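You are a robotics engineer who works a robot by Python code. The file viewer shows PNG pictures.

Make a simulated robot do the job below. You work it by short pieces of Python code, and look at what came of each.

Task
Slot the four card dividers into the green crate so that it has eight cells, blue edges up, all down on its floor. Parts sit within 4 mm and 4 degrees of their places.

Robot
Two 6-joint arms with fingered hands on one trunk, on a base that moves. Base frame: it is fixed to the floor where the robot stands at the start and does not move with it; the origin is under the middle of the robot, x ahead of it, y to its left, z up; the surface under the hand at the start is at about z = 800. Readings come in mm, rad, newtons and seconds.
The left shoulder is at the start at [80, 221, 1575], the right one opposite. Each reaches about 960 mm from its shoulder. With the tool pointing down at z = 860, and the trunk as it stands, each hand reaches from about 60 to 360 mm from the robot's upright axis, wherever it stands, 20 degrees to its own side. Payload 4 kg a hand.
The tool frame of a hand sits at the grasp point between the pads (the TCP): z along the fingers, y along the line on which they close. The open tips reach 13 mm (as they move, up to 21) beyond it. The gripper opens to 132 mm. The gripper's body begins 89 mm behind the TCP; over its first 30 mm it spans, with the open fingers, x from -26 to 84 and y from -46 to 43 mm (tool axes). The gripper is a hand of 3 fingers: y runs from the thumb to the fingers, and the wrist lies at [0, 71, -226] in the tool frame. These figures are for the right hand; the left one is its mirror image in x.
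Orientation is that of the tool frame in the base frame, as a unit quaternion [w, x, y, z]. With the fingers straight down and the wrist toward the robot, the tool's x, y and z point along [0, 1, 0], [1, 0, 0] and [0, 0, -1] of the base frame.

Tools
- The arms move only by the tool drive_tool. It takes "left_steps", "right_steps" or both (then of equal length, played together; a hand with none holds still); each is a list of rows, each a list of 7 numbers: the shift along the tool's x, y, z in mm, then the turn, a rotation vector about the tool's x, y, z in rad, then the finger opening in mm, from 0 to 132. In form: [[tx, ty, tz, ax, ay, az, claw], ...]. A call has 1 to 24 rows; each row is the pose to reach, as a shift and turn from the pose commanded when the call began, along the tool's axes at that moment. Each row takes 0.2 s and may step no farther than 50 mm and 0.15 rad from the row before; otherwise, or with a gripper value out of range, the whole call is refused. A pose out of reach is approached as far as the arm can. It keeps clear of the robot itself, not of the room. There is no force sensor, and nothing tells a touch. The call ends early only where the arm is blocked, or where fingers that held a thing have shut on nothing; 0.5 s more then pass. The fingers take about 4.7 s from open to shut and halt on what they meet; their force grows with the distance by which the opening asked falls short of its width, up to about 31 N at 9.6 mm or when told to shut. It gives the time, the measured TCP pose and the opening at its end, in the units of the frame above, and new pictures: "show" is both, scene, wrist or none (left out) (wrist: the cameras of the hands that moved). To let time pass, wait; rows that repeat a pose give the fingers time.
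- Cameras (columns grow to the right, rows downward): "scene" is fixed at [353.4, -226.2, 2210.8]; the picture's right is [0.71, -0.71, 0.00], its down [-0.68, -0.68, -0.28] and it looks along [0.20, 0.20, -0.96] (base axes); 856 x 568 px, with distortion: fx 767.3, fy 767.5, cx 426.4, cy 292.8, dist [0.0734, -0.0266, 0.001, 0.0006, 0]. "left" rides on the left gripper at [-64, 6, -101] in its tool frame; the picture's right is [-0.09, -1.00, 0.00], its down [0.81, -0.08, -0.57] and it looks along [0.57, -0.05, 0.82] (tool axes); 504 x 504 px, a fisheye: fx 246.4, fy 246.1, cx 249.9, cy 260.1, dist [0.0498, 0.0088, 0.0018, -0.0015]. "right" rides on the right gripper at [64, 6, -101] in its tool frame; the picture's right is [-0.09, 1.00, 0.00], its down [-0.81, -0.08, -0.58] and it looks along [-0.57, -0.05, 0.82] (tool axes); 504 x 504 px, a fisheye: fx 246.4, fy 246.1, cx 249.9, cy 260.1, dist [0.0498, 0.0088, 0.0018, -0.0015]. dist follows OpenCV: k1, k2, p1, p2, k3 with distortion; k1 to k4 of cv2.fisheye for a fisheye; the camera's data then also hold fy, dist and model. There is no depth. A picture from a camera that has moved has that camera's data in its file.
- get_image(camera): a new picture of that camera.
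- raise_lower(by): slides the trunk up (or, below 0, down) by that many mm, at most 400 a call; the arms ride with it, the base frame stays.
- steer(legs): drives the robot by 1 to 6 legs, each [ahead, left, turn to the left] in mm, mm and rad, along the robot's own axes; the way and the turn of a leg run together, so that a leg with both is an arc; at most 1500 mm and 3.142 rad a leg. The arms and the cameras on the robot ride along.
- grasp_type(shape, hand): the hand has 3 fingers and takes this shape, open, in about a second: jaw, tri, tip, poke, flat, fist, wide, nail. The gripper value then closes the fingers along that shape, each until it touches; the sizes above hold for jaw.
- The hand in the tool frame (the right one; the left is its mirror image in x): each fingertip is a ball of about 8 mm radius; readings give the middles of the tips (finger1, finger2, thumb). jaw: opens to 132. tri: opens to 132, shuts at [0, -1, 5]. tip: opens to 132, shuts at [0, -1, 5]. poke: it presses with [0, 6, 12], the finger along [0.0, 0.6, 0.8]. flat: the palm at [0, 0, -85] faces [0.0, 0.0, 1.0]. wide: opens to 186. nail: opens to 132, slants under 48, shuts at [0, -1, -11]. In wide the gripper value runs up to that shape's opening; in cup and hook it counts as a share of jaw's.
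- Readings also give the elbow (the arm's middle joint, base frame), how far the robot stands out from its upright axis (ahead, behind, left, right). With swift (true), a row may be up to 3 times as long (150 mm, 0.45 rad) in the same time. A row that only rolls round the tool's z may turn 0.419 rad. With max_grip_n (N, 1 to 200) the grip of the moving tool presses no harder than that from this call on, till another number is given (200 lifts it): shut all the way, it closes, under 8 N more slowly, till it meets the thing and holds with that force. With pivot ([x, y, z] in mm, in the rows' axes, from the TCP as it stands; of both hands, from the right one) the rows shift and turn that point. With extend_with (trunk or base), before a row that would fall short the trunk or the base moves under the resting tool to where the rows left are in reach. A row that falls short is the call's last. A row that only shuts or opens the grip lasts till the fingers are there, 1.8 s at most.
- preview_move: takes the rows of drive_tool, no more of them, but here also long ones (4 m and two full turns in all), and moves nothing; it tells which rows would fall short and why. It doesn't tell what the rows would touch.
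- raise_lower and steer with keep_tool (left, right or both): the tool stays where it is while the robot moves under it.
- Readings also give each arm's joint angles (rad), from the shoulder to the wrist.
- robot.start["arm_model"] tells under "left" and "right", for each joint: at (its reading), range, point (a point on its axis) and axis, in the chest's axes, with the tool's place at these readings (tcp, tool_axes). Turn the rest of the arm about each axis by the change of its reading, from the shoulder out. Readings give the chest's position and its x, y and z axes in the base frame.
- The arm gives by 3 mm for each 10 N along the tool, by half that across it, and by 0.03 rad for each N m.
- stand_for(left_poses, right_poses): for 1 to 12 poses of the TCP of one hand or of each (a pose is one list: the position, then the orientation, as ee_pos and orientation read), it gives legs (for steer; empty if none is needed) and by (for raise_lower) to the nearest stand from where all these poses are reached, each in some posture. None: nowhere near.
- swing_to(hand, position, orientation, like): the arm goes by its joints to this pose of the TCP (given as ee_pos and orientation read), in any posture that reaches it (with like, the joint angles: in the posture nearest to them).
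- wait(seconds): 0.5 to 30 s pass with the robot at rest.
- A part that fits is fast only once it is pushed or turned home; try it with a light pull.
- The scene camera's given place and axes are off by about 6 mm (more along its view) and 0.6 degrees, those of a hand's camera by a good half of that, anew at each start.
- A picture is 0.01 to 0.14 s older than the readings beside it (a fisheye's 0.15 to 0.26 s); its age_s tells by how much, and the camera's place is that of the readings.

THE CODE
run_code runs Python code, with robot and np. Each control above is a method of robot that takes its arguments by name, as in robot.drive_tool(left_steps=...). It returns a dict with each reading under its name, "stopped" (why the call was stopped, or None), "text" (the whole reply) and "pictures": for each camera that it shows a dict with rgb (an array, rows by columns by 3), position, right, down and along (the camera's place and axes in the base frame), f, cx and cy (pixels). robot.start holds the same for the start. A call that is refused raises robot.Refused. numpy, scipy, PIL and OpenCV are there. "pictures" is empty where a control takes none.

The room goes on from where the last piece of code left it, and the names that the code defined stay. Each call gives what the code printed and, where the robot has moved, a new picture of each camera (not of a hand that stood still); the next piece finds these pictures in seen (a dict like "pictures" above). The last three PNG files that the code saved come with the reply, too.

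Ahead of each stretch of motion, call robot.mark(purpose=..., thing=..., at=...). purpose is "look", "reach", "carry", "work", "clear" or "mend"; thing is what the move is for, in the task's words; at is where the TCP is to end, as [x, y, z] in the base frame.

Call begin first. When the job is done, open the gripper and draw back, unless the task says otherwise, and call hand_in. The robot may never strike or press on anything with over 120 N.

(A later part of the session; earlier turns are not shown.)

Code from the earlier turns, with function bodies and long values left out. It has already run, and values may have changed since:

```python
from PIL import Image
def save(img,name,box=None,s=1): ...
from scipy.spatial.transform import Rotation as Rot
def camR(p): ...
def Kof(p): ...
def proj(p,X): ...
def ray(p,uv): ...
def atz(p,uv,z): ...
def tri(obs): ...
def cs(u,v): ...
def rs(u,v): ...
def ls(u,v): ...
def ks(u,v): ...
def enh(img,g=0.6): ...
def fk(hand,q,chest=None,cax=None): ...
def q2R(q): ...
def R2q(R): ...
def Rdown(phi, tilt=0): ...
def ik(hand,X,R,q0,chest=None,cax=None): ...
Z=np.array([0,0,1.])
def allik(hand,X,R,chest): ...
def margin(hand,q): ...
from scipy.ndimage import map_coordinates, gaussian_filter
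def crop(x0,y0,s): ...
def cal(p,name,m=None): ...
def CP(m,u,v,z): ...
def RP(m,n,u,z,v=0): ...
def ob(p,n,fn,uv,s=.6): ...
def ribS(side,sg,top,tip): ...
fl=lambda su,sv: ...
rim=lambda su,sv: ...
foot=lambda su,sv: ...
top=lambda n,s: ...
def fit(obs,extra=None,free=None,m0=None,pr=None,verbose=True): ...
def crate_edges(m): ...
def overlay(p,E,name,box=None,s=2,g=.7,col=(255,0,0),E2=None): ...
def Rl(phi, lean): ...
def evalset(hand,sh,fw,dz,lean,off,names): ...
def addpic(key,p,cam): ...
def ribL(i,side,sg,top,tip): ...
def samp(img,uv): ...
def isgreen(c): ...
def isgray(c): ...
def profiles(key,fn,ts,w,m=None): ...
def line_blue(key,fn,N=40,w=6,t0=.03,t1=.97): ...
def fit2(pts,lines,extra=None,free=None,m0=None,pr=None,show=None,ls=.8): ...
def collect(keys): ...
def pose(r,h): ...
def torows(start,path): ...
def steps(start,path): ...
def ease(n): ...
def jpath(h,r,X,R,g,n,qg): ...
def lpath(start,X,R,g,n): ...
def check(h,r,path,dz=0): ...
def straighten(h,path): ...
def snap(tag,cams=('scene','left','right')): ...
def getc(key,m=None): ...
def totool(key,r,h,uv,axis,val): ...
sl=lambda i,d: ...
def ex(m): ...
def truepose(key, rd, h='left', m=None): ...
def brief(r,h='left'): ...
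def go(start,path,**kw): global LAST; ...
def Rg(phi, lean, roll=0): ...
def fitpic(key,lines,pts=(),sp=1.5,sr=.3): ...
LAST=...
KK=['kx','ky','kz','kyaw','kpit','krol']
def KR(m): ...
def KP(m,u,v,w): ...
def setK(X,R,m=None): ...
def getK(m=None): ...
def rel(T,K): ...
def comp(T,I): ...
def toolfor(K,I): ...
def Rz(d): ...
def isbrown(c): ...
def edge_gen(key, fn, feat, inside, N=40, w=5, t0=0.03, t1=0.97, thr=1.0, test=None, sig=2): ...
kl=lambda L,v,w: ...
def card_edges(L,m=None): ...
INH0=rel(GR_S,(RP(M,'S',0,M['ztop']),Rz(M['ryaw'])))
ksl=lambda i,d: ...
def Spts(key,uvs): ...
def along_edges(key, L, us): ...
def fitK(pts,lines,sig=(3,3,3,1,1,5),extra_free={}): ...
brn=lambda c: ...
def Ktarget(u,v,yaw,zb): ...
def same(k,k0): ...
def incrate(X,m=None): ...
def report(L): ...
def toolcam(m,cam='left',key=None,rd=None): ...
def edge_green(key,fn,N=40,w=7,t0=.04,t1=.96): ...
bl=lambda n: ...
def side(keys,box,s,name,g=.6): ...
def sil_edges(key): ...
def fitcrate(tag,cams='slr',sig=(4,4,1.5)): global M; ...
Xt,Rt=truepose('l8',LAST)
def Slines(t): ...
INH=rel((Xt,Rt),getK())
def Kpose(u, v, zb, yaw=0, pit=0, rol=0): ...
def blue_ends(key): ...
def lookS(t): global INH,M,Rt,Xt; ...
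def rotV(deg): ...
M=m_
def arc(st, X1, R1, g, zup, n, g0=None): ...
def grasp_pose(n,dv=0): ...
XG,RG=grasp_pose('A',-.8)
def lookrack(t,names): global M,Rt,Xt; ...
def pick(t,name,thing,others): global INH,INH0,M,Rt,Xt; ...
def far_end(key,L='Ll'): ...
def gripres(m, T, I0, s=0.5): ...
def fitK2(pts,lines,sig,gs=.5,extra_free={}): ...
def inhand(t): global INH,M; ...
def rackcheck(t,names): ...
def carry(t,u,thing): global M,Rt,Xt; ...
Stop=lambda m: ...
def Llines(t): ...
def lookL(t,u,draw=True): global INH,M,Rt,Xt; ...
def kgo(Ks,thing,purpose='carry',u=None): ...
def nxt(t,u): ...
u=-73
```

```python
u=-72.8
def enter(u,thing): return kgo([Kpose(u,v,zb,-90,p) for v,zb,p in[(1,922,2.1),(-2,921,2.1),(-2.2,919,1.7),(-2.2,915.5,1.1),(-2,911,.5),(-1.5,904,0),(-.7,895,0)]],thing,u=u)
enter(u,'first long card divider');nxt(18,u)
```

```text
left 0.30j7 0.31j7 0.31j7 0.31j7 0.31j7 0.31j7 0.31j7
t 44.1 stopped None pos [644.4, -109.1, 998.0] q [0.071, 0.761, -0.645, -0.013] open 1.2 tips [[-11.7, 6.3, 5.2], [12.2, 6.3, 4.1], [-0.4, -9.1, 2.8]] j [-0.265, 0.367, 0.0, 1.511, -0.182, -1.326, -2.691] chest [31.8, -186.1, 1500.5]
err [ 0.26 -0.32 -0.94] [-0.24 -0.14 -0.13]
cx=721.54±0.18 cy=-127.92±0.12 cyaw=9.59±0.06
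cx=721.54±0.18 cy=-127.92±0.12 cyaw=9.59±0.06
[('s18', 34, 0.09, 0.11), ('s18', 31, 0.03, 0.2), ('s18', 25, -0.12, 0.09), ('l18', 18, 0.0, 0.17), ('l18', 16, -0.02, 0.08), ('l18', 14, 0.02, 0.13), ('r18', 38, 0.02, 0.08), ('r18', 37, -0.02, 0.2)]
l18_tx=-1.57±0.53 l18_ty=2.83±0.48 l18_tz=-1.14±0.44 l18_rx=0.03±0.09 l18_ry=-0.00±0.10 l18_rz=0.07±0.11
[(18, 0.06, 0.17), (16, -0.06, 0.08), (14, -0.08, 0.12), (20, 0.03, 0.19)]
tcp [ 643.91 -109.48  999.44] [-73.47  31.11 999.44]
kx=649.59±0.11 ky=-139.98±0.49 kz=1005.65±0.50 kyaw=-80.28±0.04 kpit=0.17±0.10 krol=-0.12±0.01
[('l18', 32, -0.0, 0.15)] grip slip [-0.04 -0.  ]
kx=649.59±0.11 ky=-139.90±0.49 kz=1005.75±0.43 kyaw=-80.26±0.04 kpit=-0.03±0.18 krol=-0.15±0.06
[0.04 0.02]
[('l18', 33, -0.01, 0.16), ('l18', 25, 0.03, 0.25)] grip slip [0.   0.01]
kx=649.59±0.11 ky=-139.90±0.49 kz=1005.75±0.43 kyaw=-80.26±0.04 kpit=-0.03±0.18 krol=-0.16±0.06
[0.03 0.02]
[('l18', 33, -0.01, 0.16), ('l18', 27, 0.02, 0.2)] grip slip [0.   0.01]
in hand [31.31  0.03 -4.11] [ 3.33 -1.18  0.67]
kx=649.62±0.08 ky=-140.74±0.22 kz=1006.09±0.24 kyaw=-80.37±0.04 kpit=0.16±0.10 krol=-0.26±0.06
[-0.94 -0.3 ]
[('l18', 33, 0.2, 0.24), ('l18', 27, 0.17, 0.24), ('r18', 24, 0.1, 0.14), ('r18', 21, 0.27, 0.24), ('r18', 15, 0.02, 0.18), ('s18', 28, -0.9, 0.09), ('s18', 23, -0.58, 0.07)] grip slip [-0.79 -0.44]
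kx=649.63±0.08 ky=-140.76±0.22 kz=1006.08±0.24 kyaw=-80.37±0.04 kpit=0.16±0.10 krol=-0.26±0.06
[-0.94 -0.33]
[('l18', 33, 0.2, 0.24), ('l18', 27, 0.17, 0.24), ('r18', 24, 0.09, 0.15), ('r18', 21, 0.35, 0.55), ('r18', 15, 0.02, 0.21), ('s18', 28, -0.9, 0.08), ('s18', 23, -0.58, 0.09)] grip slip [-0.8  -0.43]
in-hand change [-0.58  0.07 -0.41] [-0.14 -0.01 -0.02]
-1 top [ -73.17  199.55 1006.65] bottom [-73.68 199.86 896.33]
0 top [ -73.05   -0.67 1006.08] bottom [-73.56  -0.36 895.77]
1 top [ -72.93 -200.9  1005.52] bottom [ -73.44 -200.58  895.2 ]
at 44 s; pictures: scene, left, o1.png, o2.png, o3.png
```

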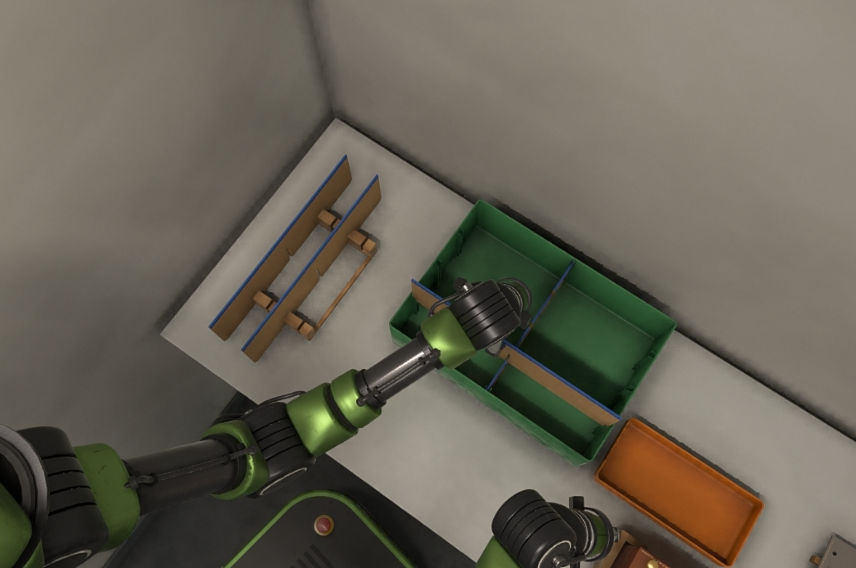

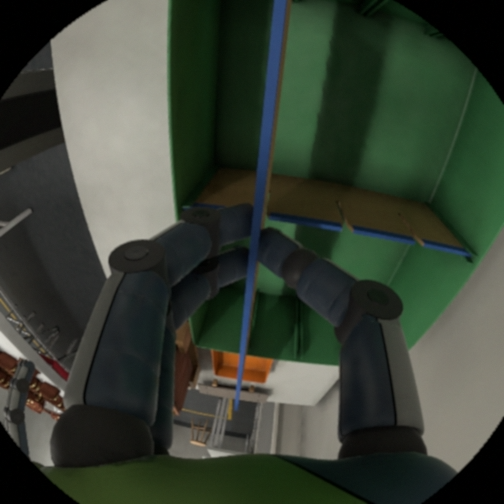

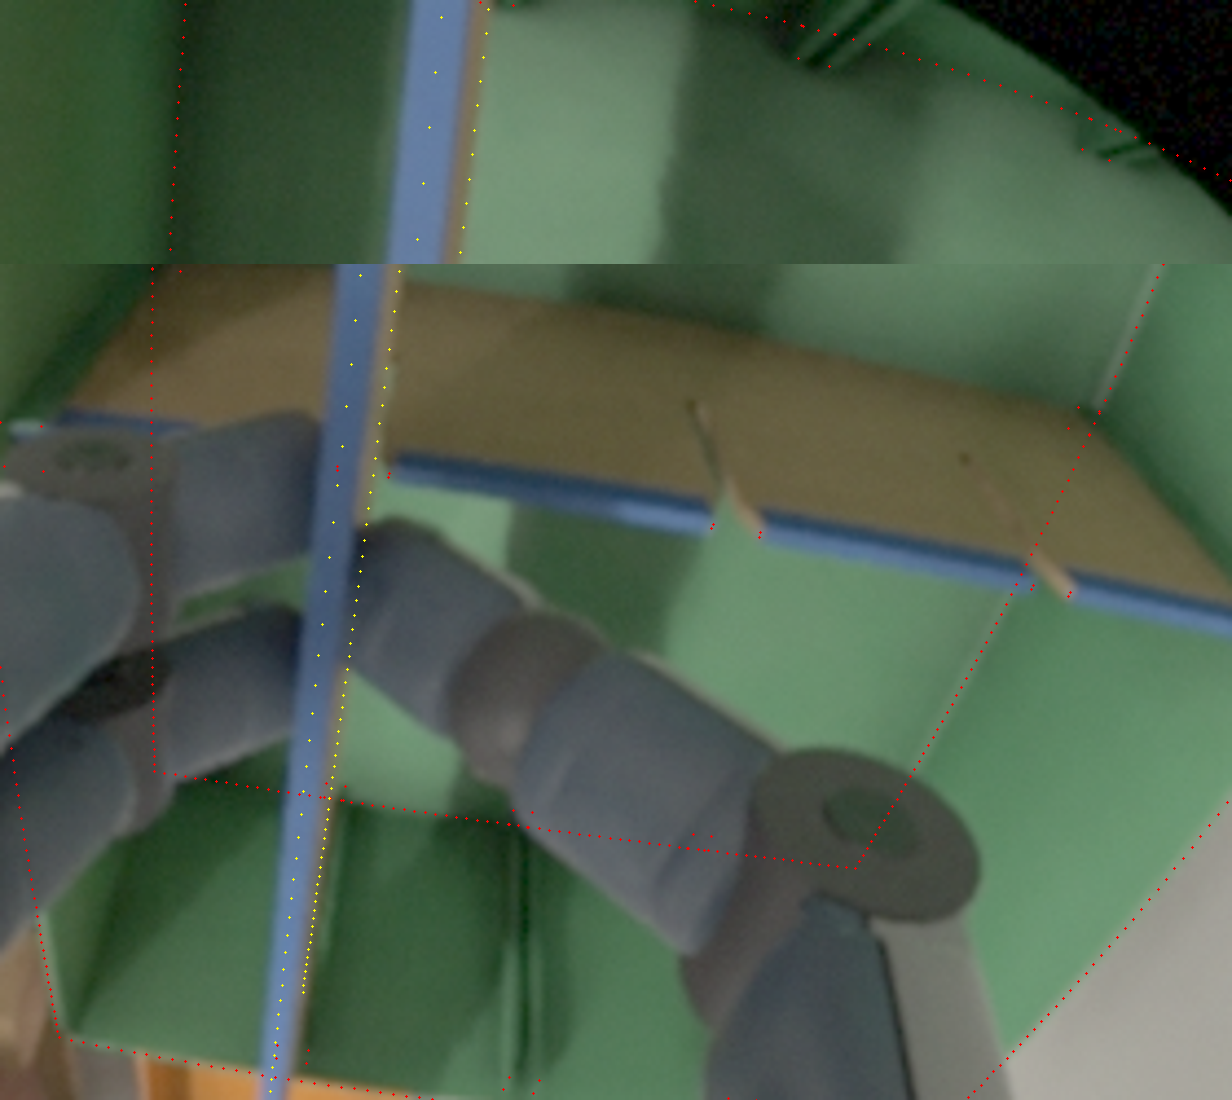

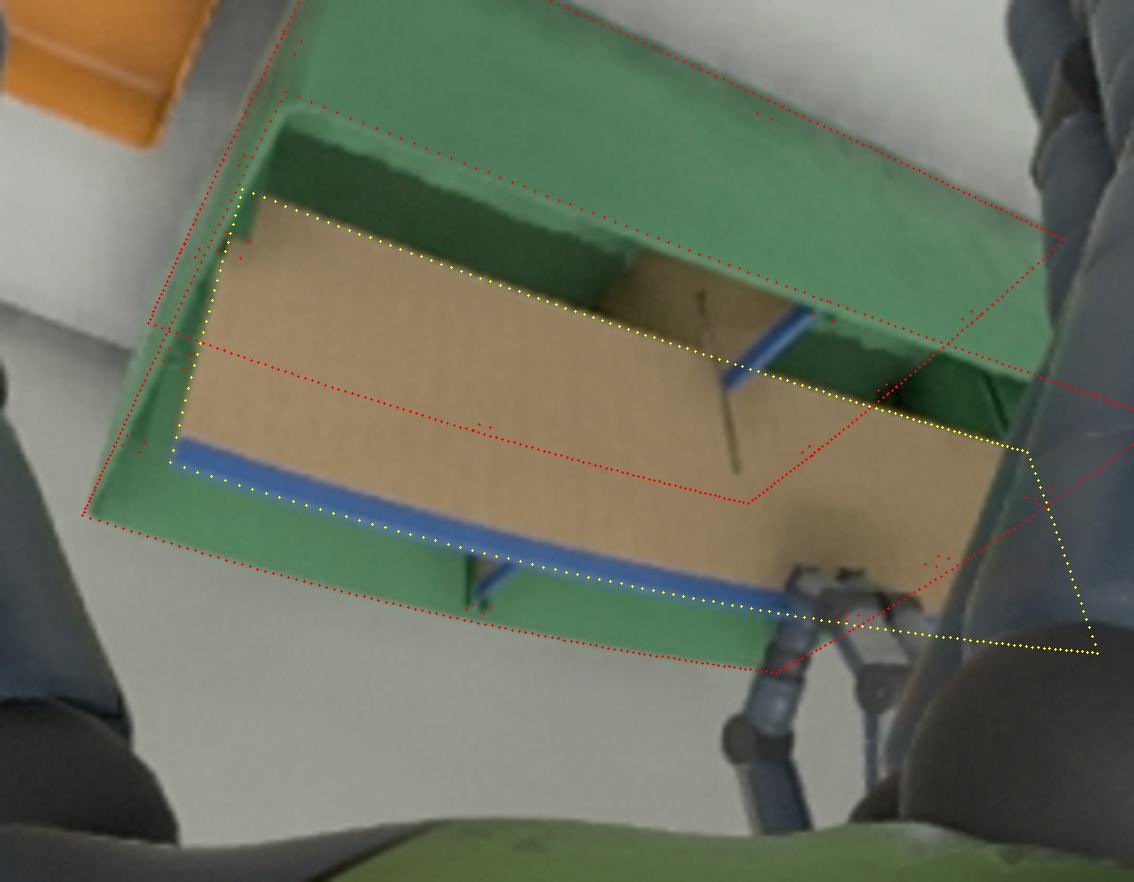

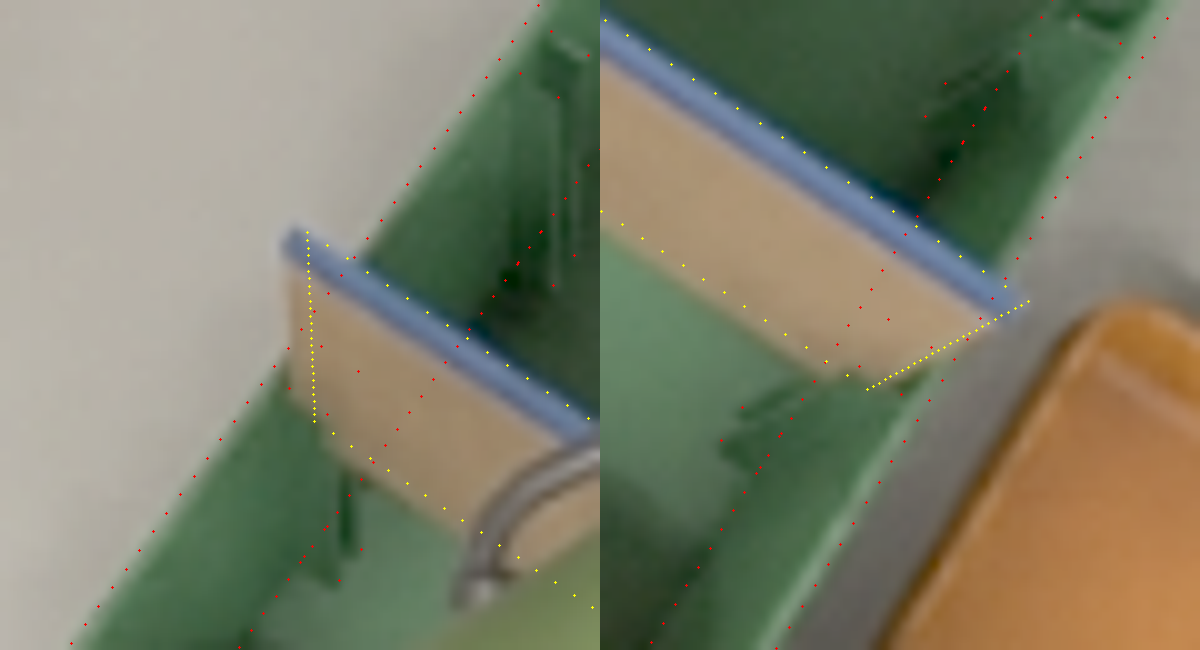

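```python
u=-73
kgo([Kpose(u,0,zb,-90,0) for zb in(889,878,867,857,846,833,821,812,806,803)],'first long card divider',u=u)
snap(19);same('r19','r18')
try: lookL(19,u)
except Exception as e:
    print(repr(e));overlay(getc('r19'),crate_edges(M),'o2.png',(130,250,400,460),4.2,E2=card_edges('Ll'))
```

```text
left 0.31j7 0.32j7 0.33j7 0.33j7 0.34j7 0.35j7 0.35j7 0.36j7 0.36j7 0.36j7
t 46.4 stopped None pos [644.6, -108.7, 908.4] q [0.07, 0.76, -0.646, -0.008] open 1.2 tips [[-11.7, 6.3, 5.2], [12.2, 6.3, 4.1], [-0.4, -9.1, 2.8]] j [-0.262, 0.349, 0.0, 1.274, -0.195, -1.066, -2.642] chest [30.7, -186.7, 1499.7]
err [0.7  0.12 1.82] [0.06 0.22 0.13]
cx=721.52±0.19 cy=-127.94±0.12 cyaw=9.56±0.06
cx=721.52±0.19 cy=-127.94±0.12 cyaw=9.55±0.06
[('s19', 38, 0.09, 0.08), ('s19', 31, -0.1, 0.74), ('s19', 27, -0.1, 0.08), ('l19', 12, -0.02, 0.06), ('l19', 9, -0.01, 0.1), ('l19', 18, -0.01, 0.12), ('r19', 36, -0.04, 0.07), ('r19', 37, 0.03, 0.16)]
l19_tx=-1.26±0.68 l19_ty=-1.04±0.45 l19_tz=0.38±0.56 l19_rx=0.15±0.09 l19_ry=-0.09±0.12 l19_rz=0.17±0.13
[(12, -0.08, 0.08), (9, -0.02, 0.16), (19, 0.01, 0.18), (15, -0.08, 0.61)]
tcp [ 643.61 -108.45  907.12] [-73.6   32.14 907.12]
kx=649.23±0.11 ky=-138.90±0.49 kz=913.54±0.50 kyaw=-80.40±0.04 kpit=-0.20±0.10 krol=0.15±0.01
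[('l19', 31, -0.0, 0.16)] grip slip [-0.02 -0.01]
TypeError('cannot unpack non-iterable NoneType object')
at 46 s; pictures: scene, left, o2.png
```

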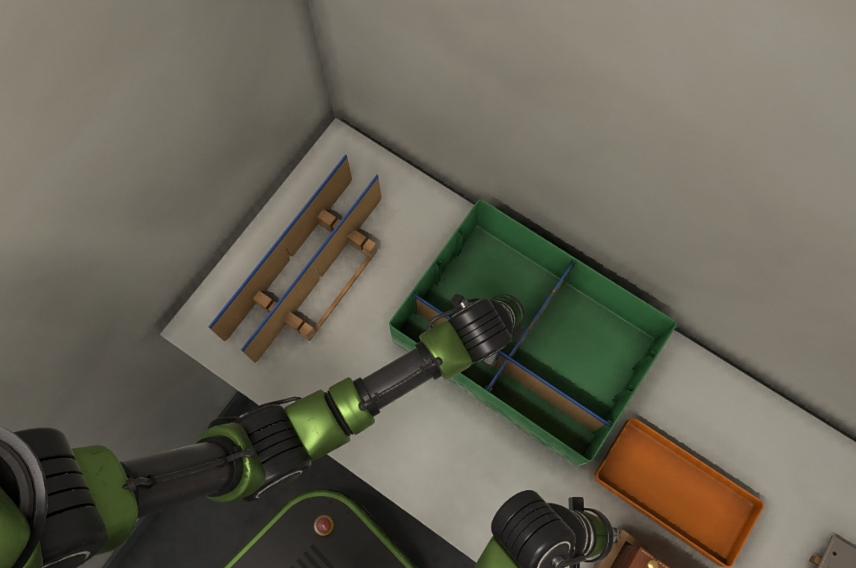

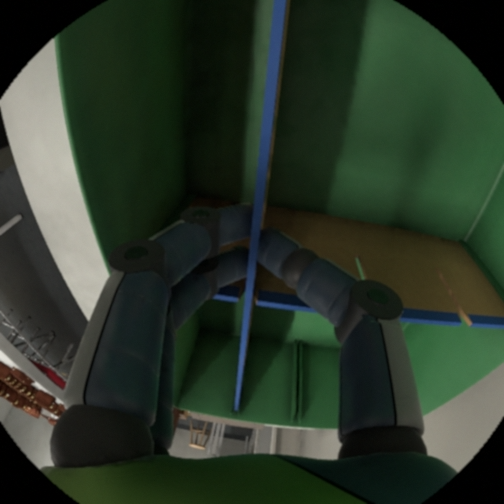

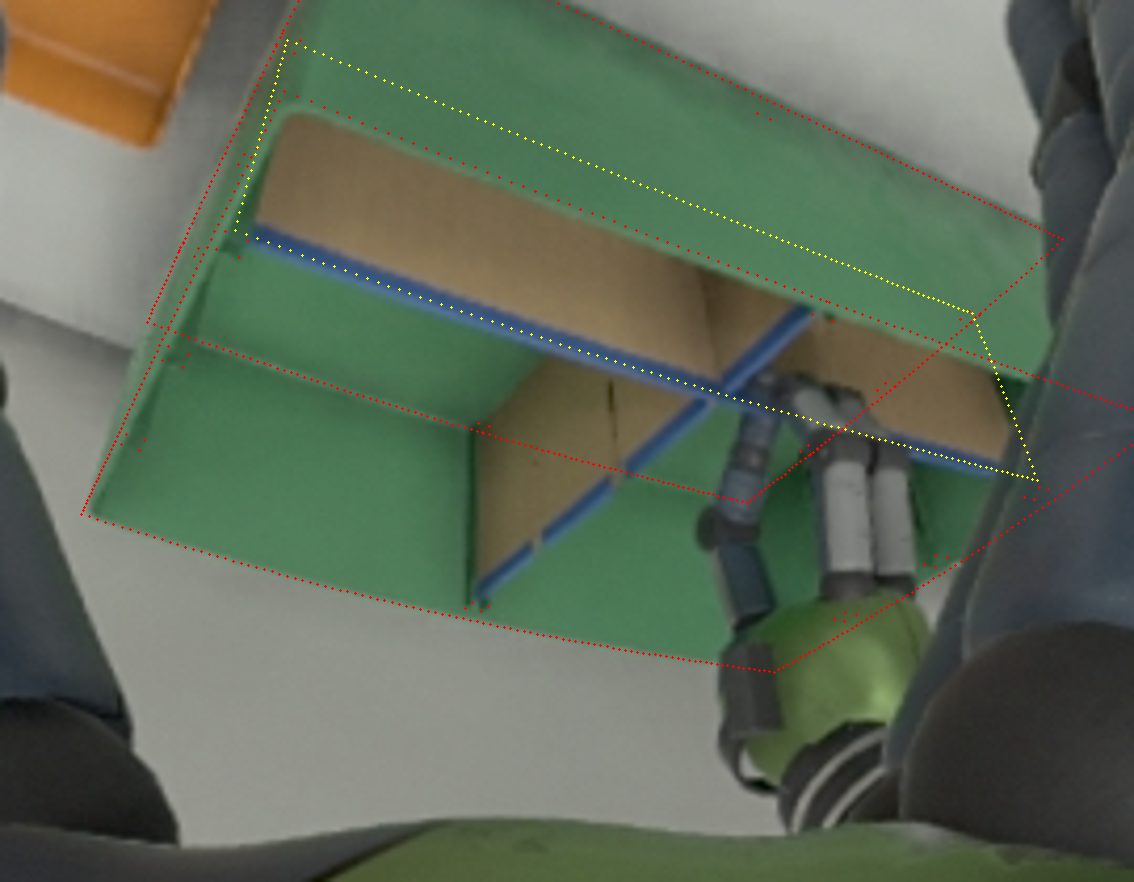

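```python
def topfit(keys,u,short=False):
    global M
    M.update(q1=u,q2=u,z1=915.,z2=915.)
    def ln(dz,dl):
        if short: return lambda m:(CP(m,-140,m['q1']+dl,m['z1']+dz),CP(m,140,m['q2']+dl,m['z2']+dz))
        return lambda m:(CP(m,m['q1']+dl,200,m['z1']+dz),CP(m,m['q2']+dl,-200,m['z2']+dz))
    pr=dict(q1=(u,3),q2=(u,3),z1=(915,20),z2=(915,20))
    for it in range(2):
        L=[line_blue(k,ln(-4,0),w={'s':4,'r':7,'l':13}[k[0]],N=50,t0=.06,t1=.94) for k in keys];L=[l for l in L if l]
        M,parts=fit2([],L,None,list(pr),None,pr,show='all' if it else ['none'],ls=.5)
    print([(l[0],len(p),round(float(p.mean()*.5),2),round(float(p.std()*.5),2)) for l,p in zip(L,parts)])
topfit(['s19','r19'],-73);topfit(['s19','r19'],0,True);topfit(['s15','r15'],0,True)
print(far_end('l19'))
side(['l18','l19'],(200,260,300,440),6,'o1.png',.5)
```

```text
q1=-73.02±0.55 q2=-72.09±0.37 z1=917.22±0.85 z2=916.66±0.55
[('s19', 32, 0.0, 0.04), ('r19', 33, 0.05, 0.33)]

q1=0.79±0.56 q2=1.00±0.55 z1=915.84±0.75 z2=914.52±0.82
[('s19', 7, 0.01, 0.05), ('r19', 34, 0.02, 0.26)]

q1=0.41±0.31 q2=1.00±0.41 z1=916.08±0.54 z2=914.84±0.72
[('s15', 28, 0.0, 0.04), ('r15', 36, -0.0, 0.07)]
[235.58 410.49]
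at 46 s; pictures: o1.png
```

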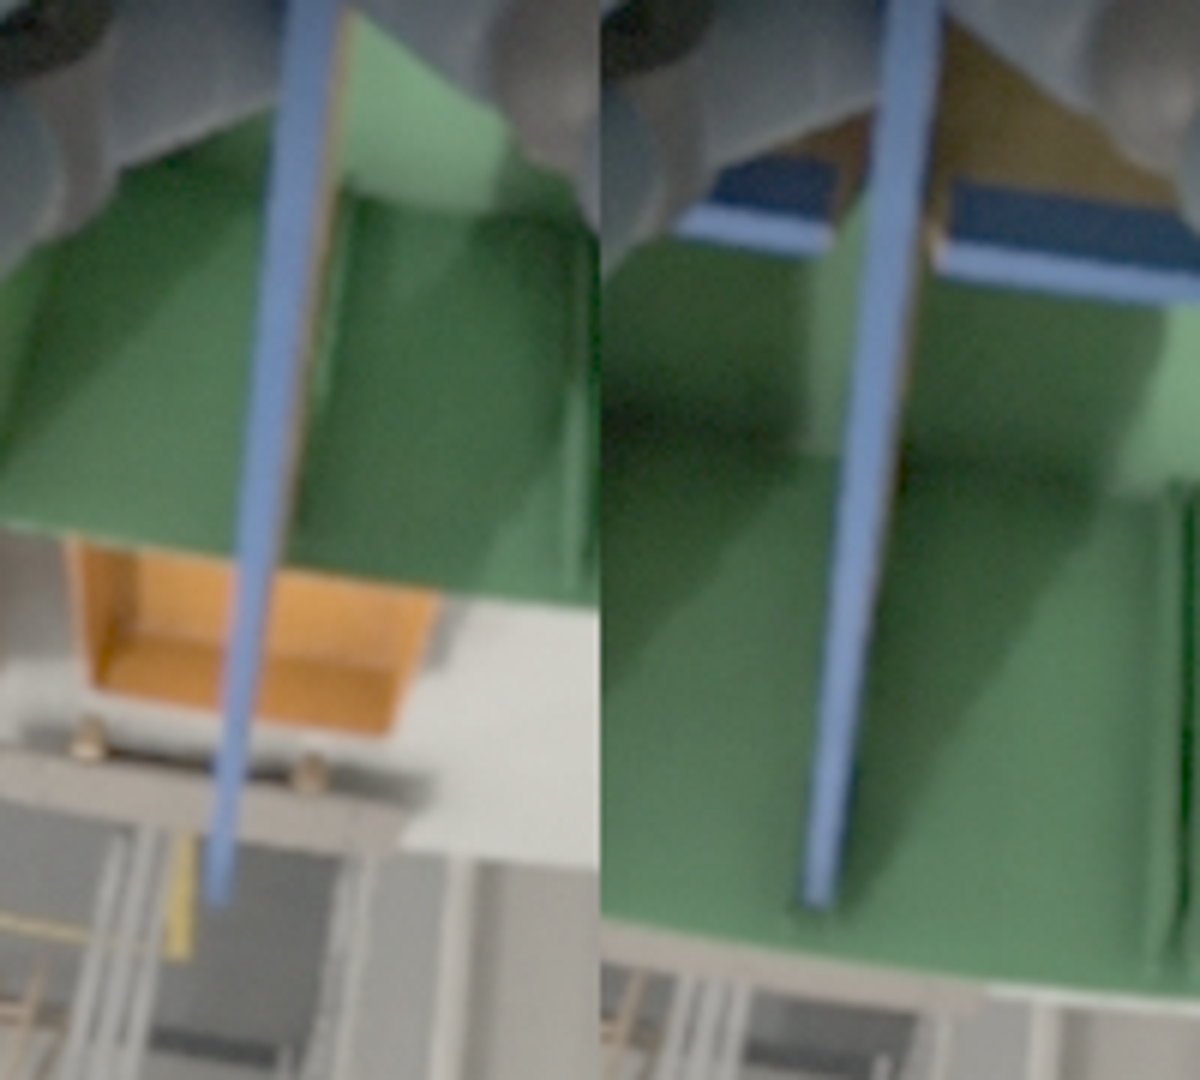

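```python
M=rackcheck(19,'BC')
def release_and_go(t,thing0,thing1,names):
    robot.mark(purpose='clear',thing=thing0,at=(Xt+Z*28).tolist())
    st=(Xt-Z*1.5,Rt)
    r=go(st,[(st[0],Rt,12),(Xt+Z*10,Rt,12),(Xt+Z*28,Rt,12)]);assert r['stopped'] is None and r['left_opening']>9
    st=(Xt+Z*28,Rt)
    path=arc(st,XG+Z*30,RG,12,990,16);check('left',LAST,path)
    tx=robot.preview_move(left_steps=torows(st,path))['text'];assert tx.startswith('every'),tx
    robot.mark(purpose='reach',thing=thing1,at=XG.tolist())
    r=go(st,path);snap(t);same(f'r{t}',f'r{t-1}');lookrack(t,names)
XG,RG=grasp_pose('B',1.5)
print(steps((Xt+Z*28,Rt),arc((Xt+Z*28,Rt),XG+Z*30,RG,12,990,16)))
assert steps((Xt+Z*28,Rt),arc((Xt+Z*28,Rt),XG+Z*30,RG,12,990,16))[1]<.15
release_and_go(20,'first long card divider','second long card divider','BC')
topfit(['s20','r20'],-73);topfit(['s20','r20'],0,True)
```

```text
By=233.32±0.24 Cy=304.03±0.24
moved {'By': 3.61, 'Cy': 0.12}
(np.float64(30.111103792841817), 0.130772098153706)
t 48.3 stopped None pos [645.8, -108.1, 933.8] q [0.071, 0.76, -0.646, -0.009] open 12.2 tips [[-11.9, 14.0, 4.9], [12.1, 14.0, 5.3], [-0.6, -15.7, 3.6]] j [-0.264, 0.342, 0.0, 1.36, -0.188, -1.147, -2.656] chest [31.6, -186.9, 1499.9]
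err [ 2.19  0.35 -1.32] [-0.24  0.02 -0.07]
left 0.35j7 0.40j7 0.45j7 0.52j7 0.59j7 0.61j6 0.57j6 0.53j6 0.49j6 0.46j6 0.44j6 0.42j6 0.40j6 0.39j6 0.39j6 0.40j6
t 52.4 stopped None pos [503.6, 229.9, 945.7] q [0.027, 0.995, 0.09, 0.044] open 12.2 tips [[-11.9, 14.0, 4.9], [12.1, 14.0, 5.3], [-0.6, -15.7, 3.6]] j [0.34, 0.077, 0.0, 1.74, -0.614, -1.611, -1.789] chest [30.4, -185.6, 1500.0]
err [ 1.02  0.62 -0.22] [-0.01 -0.24 -0.26]
l20_tx=-0.88±0.26 l20_ty=-0.27±0.77 l20_tz=-0.05±0.71 l20_rx=0.09±0.11 l20_ry=0.04±0.07 l20_rz=0.05±0.08
[(29, 0.01, 0.11), (29, -0.01, 0.11), (14, -0.05, 0.13)]
l20_tx=-0.89±0.26 l20_ty=-0.29±0.77 l20_tz=-0.04±0.71 l20_rx=0.09±0.11 l20_ry=0.05±0.07 l20_rz=0.06±0.08
[(30, 0.01, 0.1), (29, -0.01, 0.12), (15, -0.05, 0.12)]
tcp [502.92 229.94 946.14] to grasp [ -0.45  -0.6  -30.22] [-0.05  0.21  0.31]

q1=-73.66±0.37 q2=-72.63±0.36 z1=918.66±0.63 z2=917.06±0.53
[('s20', 50, -0.0, 0.04), ('r20', 45, 0.0, 0.11)]

q1=0.59±0.32 q2=1.07±0.46 z1=915.64±0.56 z2=913.49±0.72
[('s20', 26, 0.0, 0.05), ('r20', 37, 0.0, 0.46)]
at 52 s; pictures: scene, left, o1.png
```

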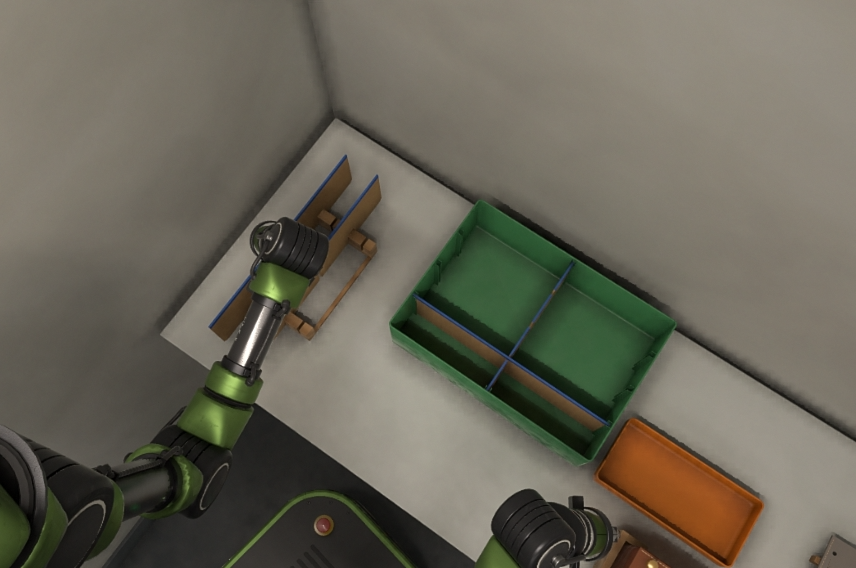

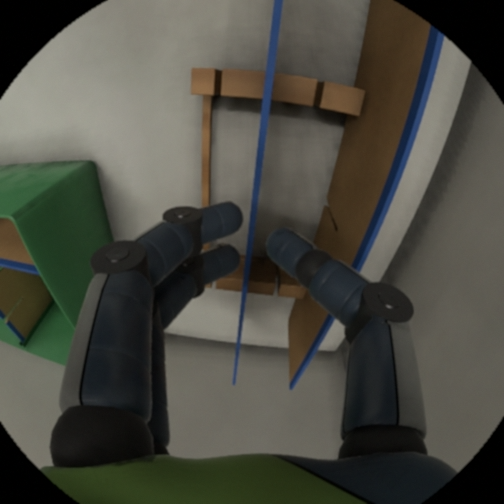

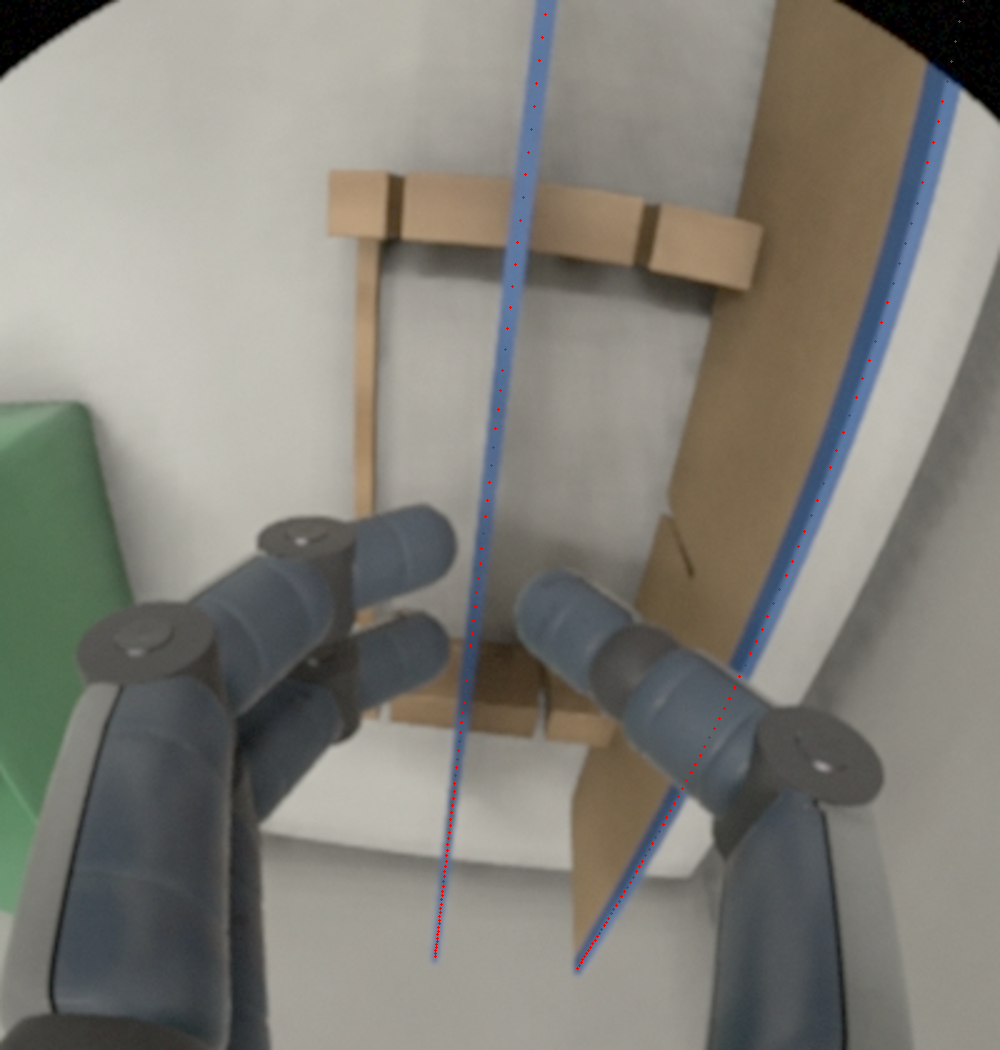

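```python
def Sedges(z=915):
    E=[]
    for a_,b_ in[(-M['Ls'],-M['pit']-M['fl']),(-M['pit']+M['fl'],-M['fl']),(M['fl'],M['pit']-M['fl']),(M['pit']+M['fl'],M['Ls'])]: E.append((CP(M,a_+M['su'],M['sv'],z),CP(M,b_+M['su'],M['sv'],z)))
    return E
Aed=[(CP(M,-73,200,915),CP(M,-73,-200,915))]
overlay(getc('r20'),Sedges(),'o1.png',(270,315,340,370),15,E2=Aed)
overlay(getc('l20'),Sedges(),'o2.png',(0,235,70,350),9,E2=Aed)
overlay(getc('s20'),Sedges(),'o3.png',(480,335,540,395),15,E2=Aed)
```

```text
at 52 s; pictures: o1.png, o2.png, o3.png
```

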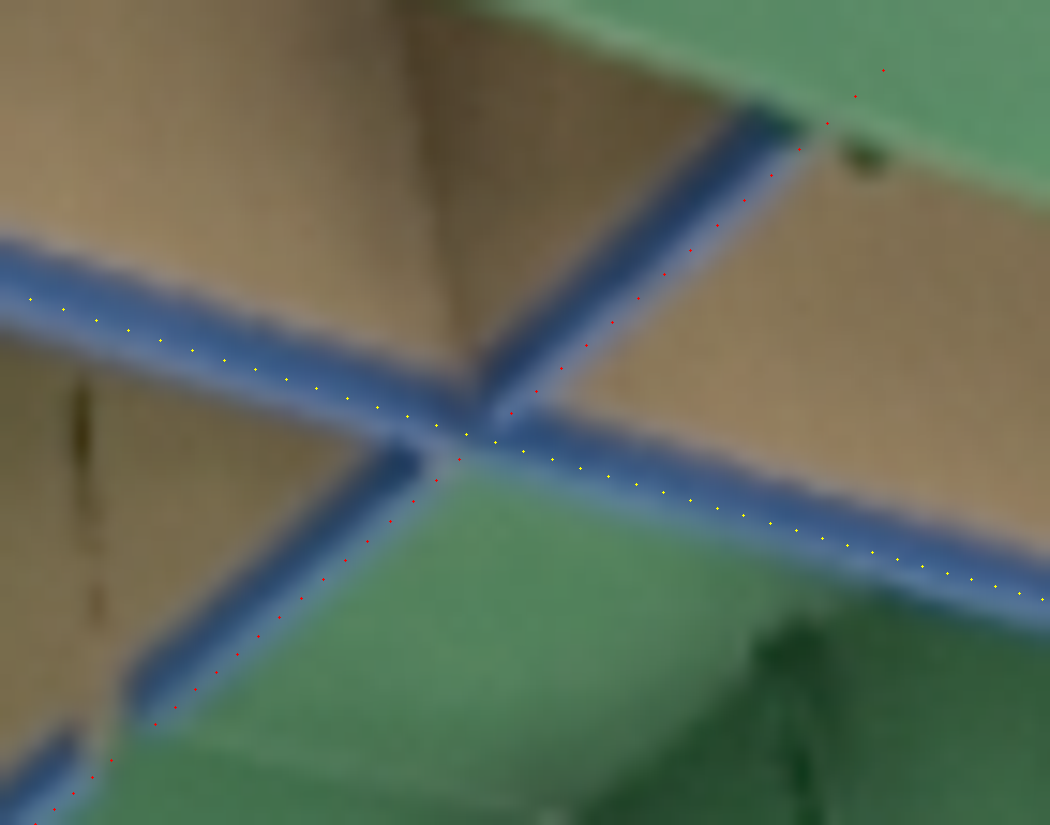

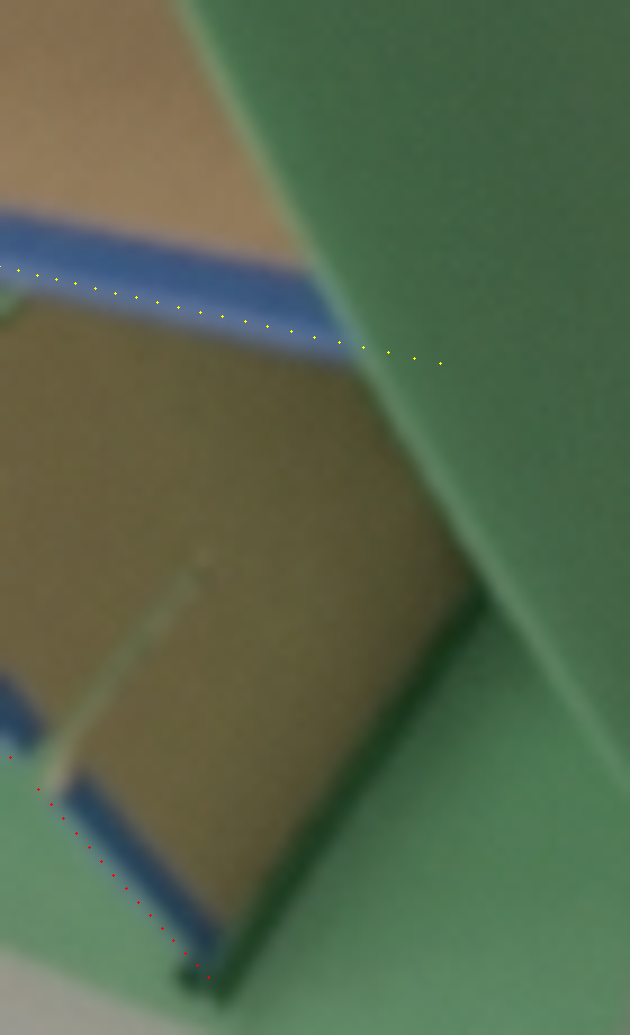

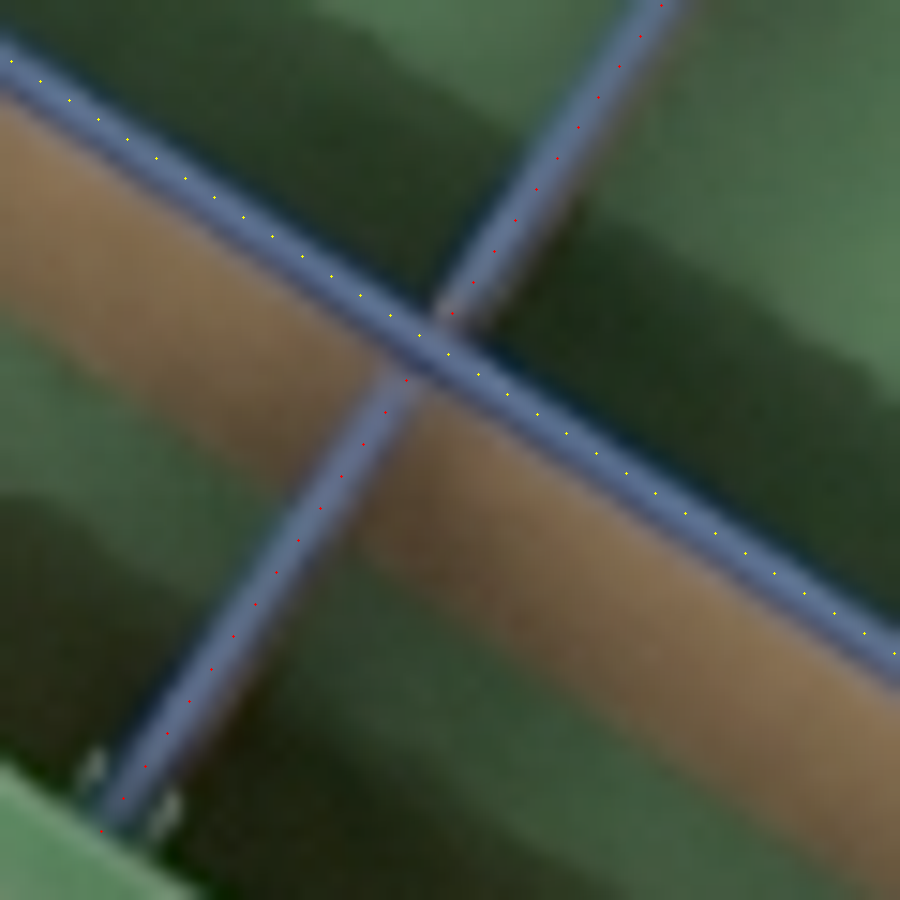

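```python
XG,RG=grasp_pose('B',-.5)
pick(21,'B','second long card divider','C')
```

```text
t 54.9 stopped None pos [502.4, 226.2, 914.9] q [0.026, 0.995, 0.085, 0.048] open 1.1 tips [[-12.2, 6.3, 4.6], [12.4, 5.7, 4.8], [0.5, -7.2, 2.4]] j [0.332, 0.061, 0.0, 1.669, -0.616, -1.534, -1.737] chest [30.4, -185.7, 1500.0]
err [-0.53 -1.11 -1.02] [0.04 0.22 0.33]
l21_tx=1.34±0.86 l21_ty=0.10±0.71 l21_tz=-0.18±0.76 l21_rx=0.03±0.09 l21_ry=0.13±0.11 l21_rz=0.04±0.11
[(24, -0.04, 0.21), (14, -0.06, 0.15)]
tcp [503.1  226.93 915.4 ] [502.93 227.31 915.92]
t 56.8 stopped None pos [502.9, 226.3, 1049.7] q [0.025, 0.995, 0.086, 0.047] open 1.6 tips [[-12.2, 6.3, 4.6], [12.4, 5.7, 4.8], [0.5, -7.2, 2.4]] j [0.332, 0.145, 0.0, 1.969, -0.646, -1.845, -1.963] chest [30.5, -185.6, 1500.0]
err [-0.2  -0.63  0.3 ] [-0.04 -0.01 -0.05]
l22_tx=-0.53±0.66 l22_ty=-2.16±1.43 l22_tz=0.38±0.92 l22_rx=0.17±0.20 l22_ry=0.01±0.09 l22_rz=0.04±0.10
[(29, 0.01, 0.09), (23, -0.06, 0.11)]
tcp [ 502.21  225.79 1047.47]
at 57 s; pictures: scene, left, o1.png, o2.png, o3.png
```

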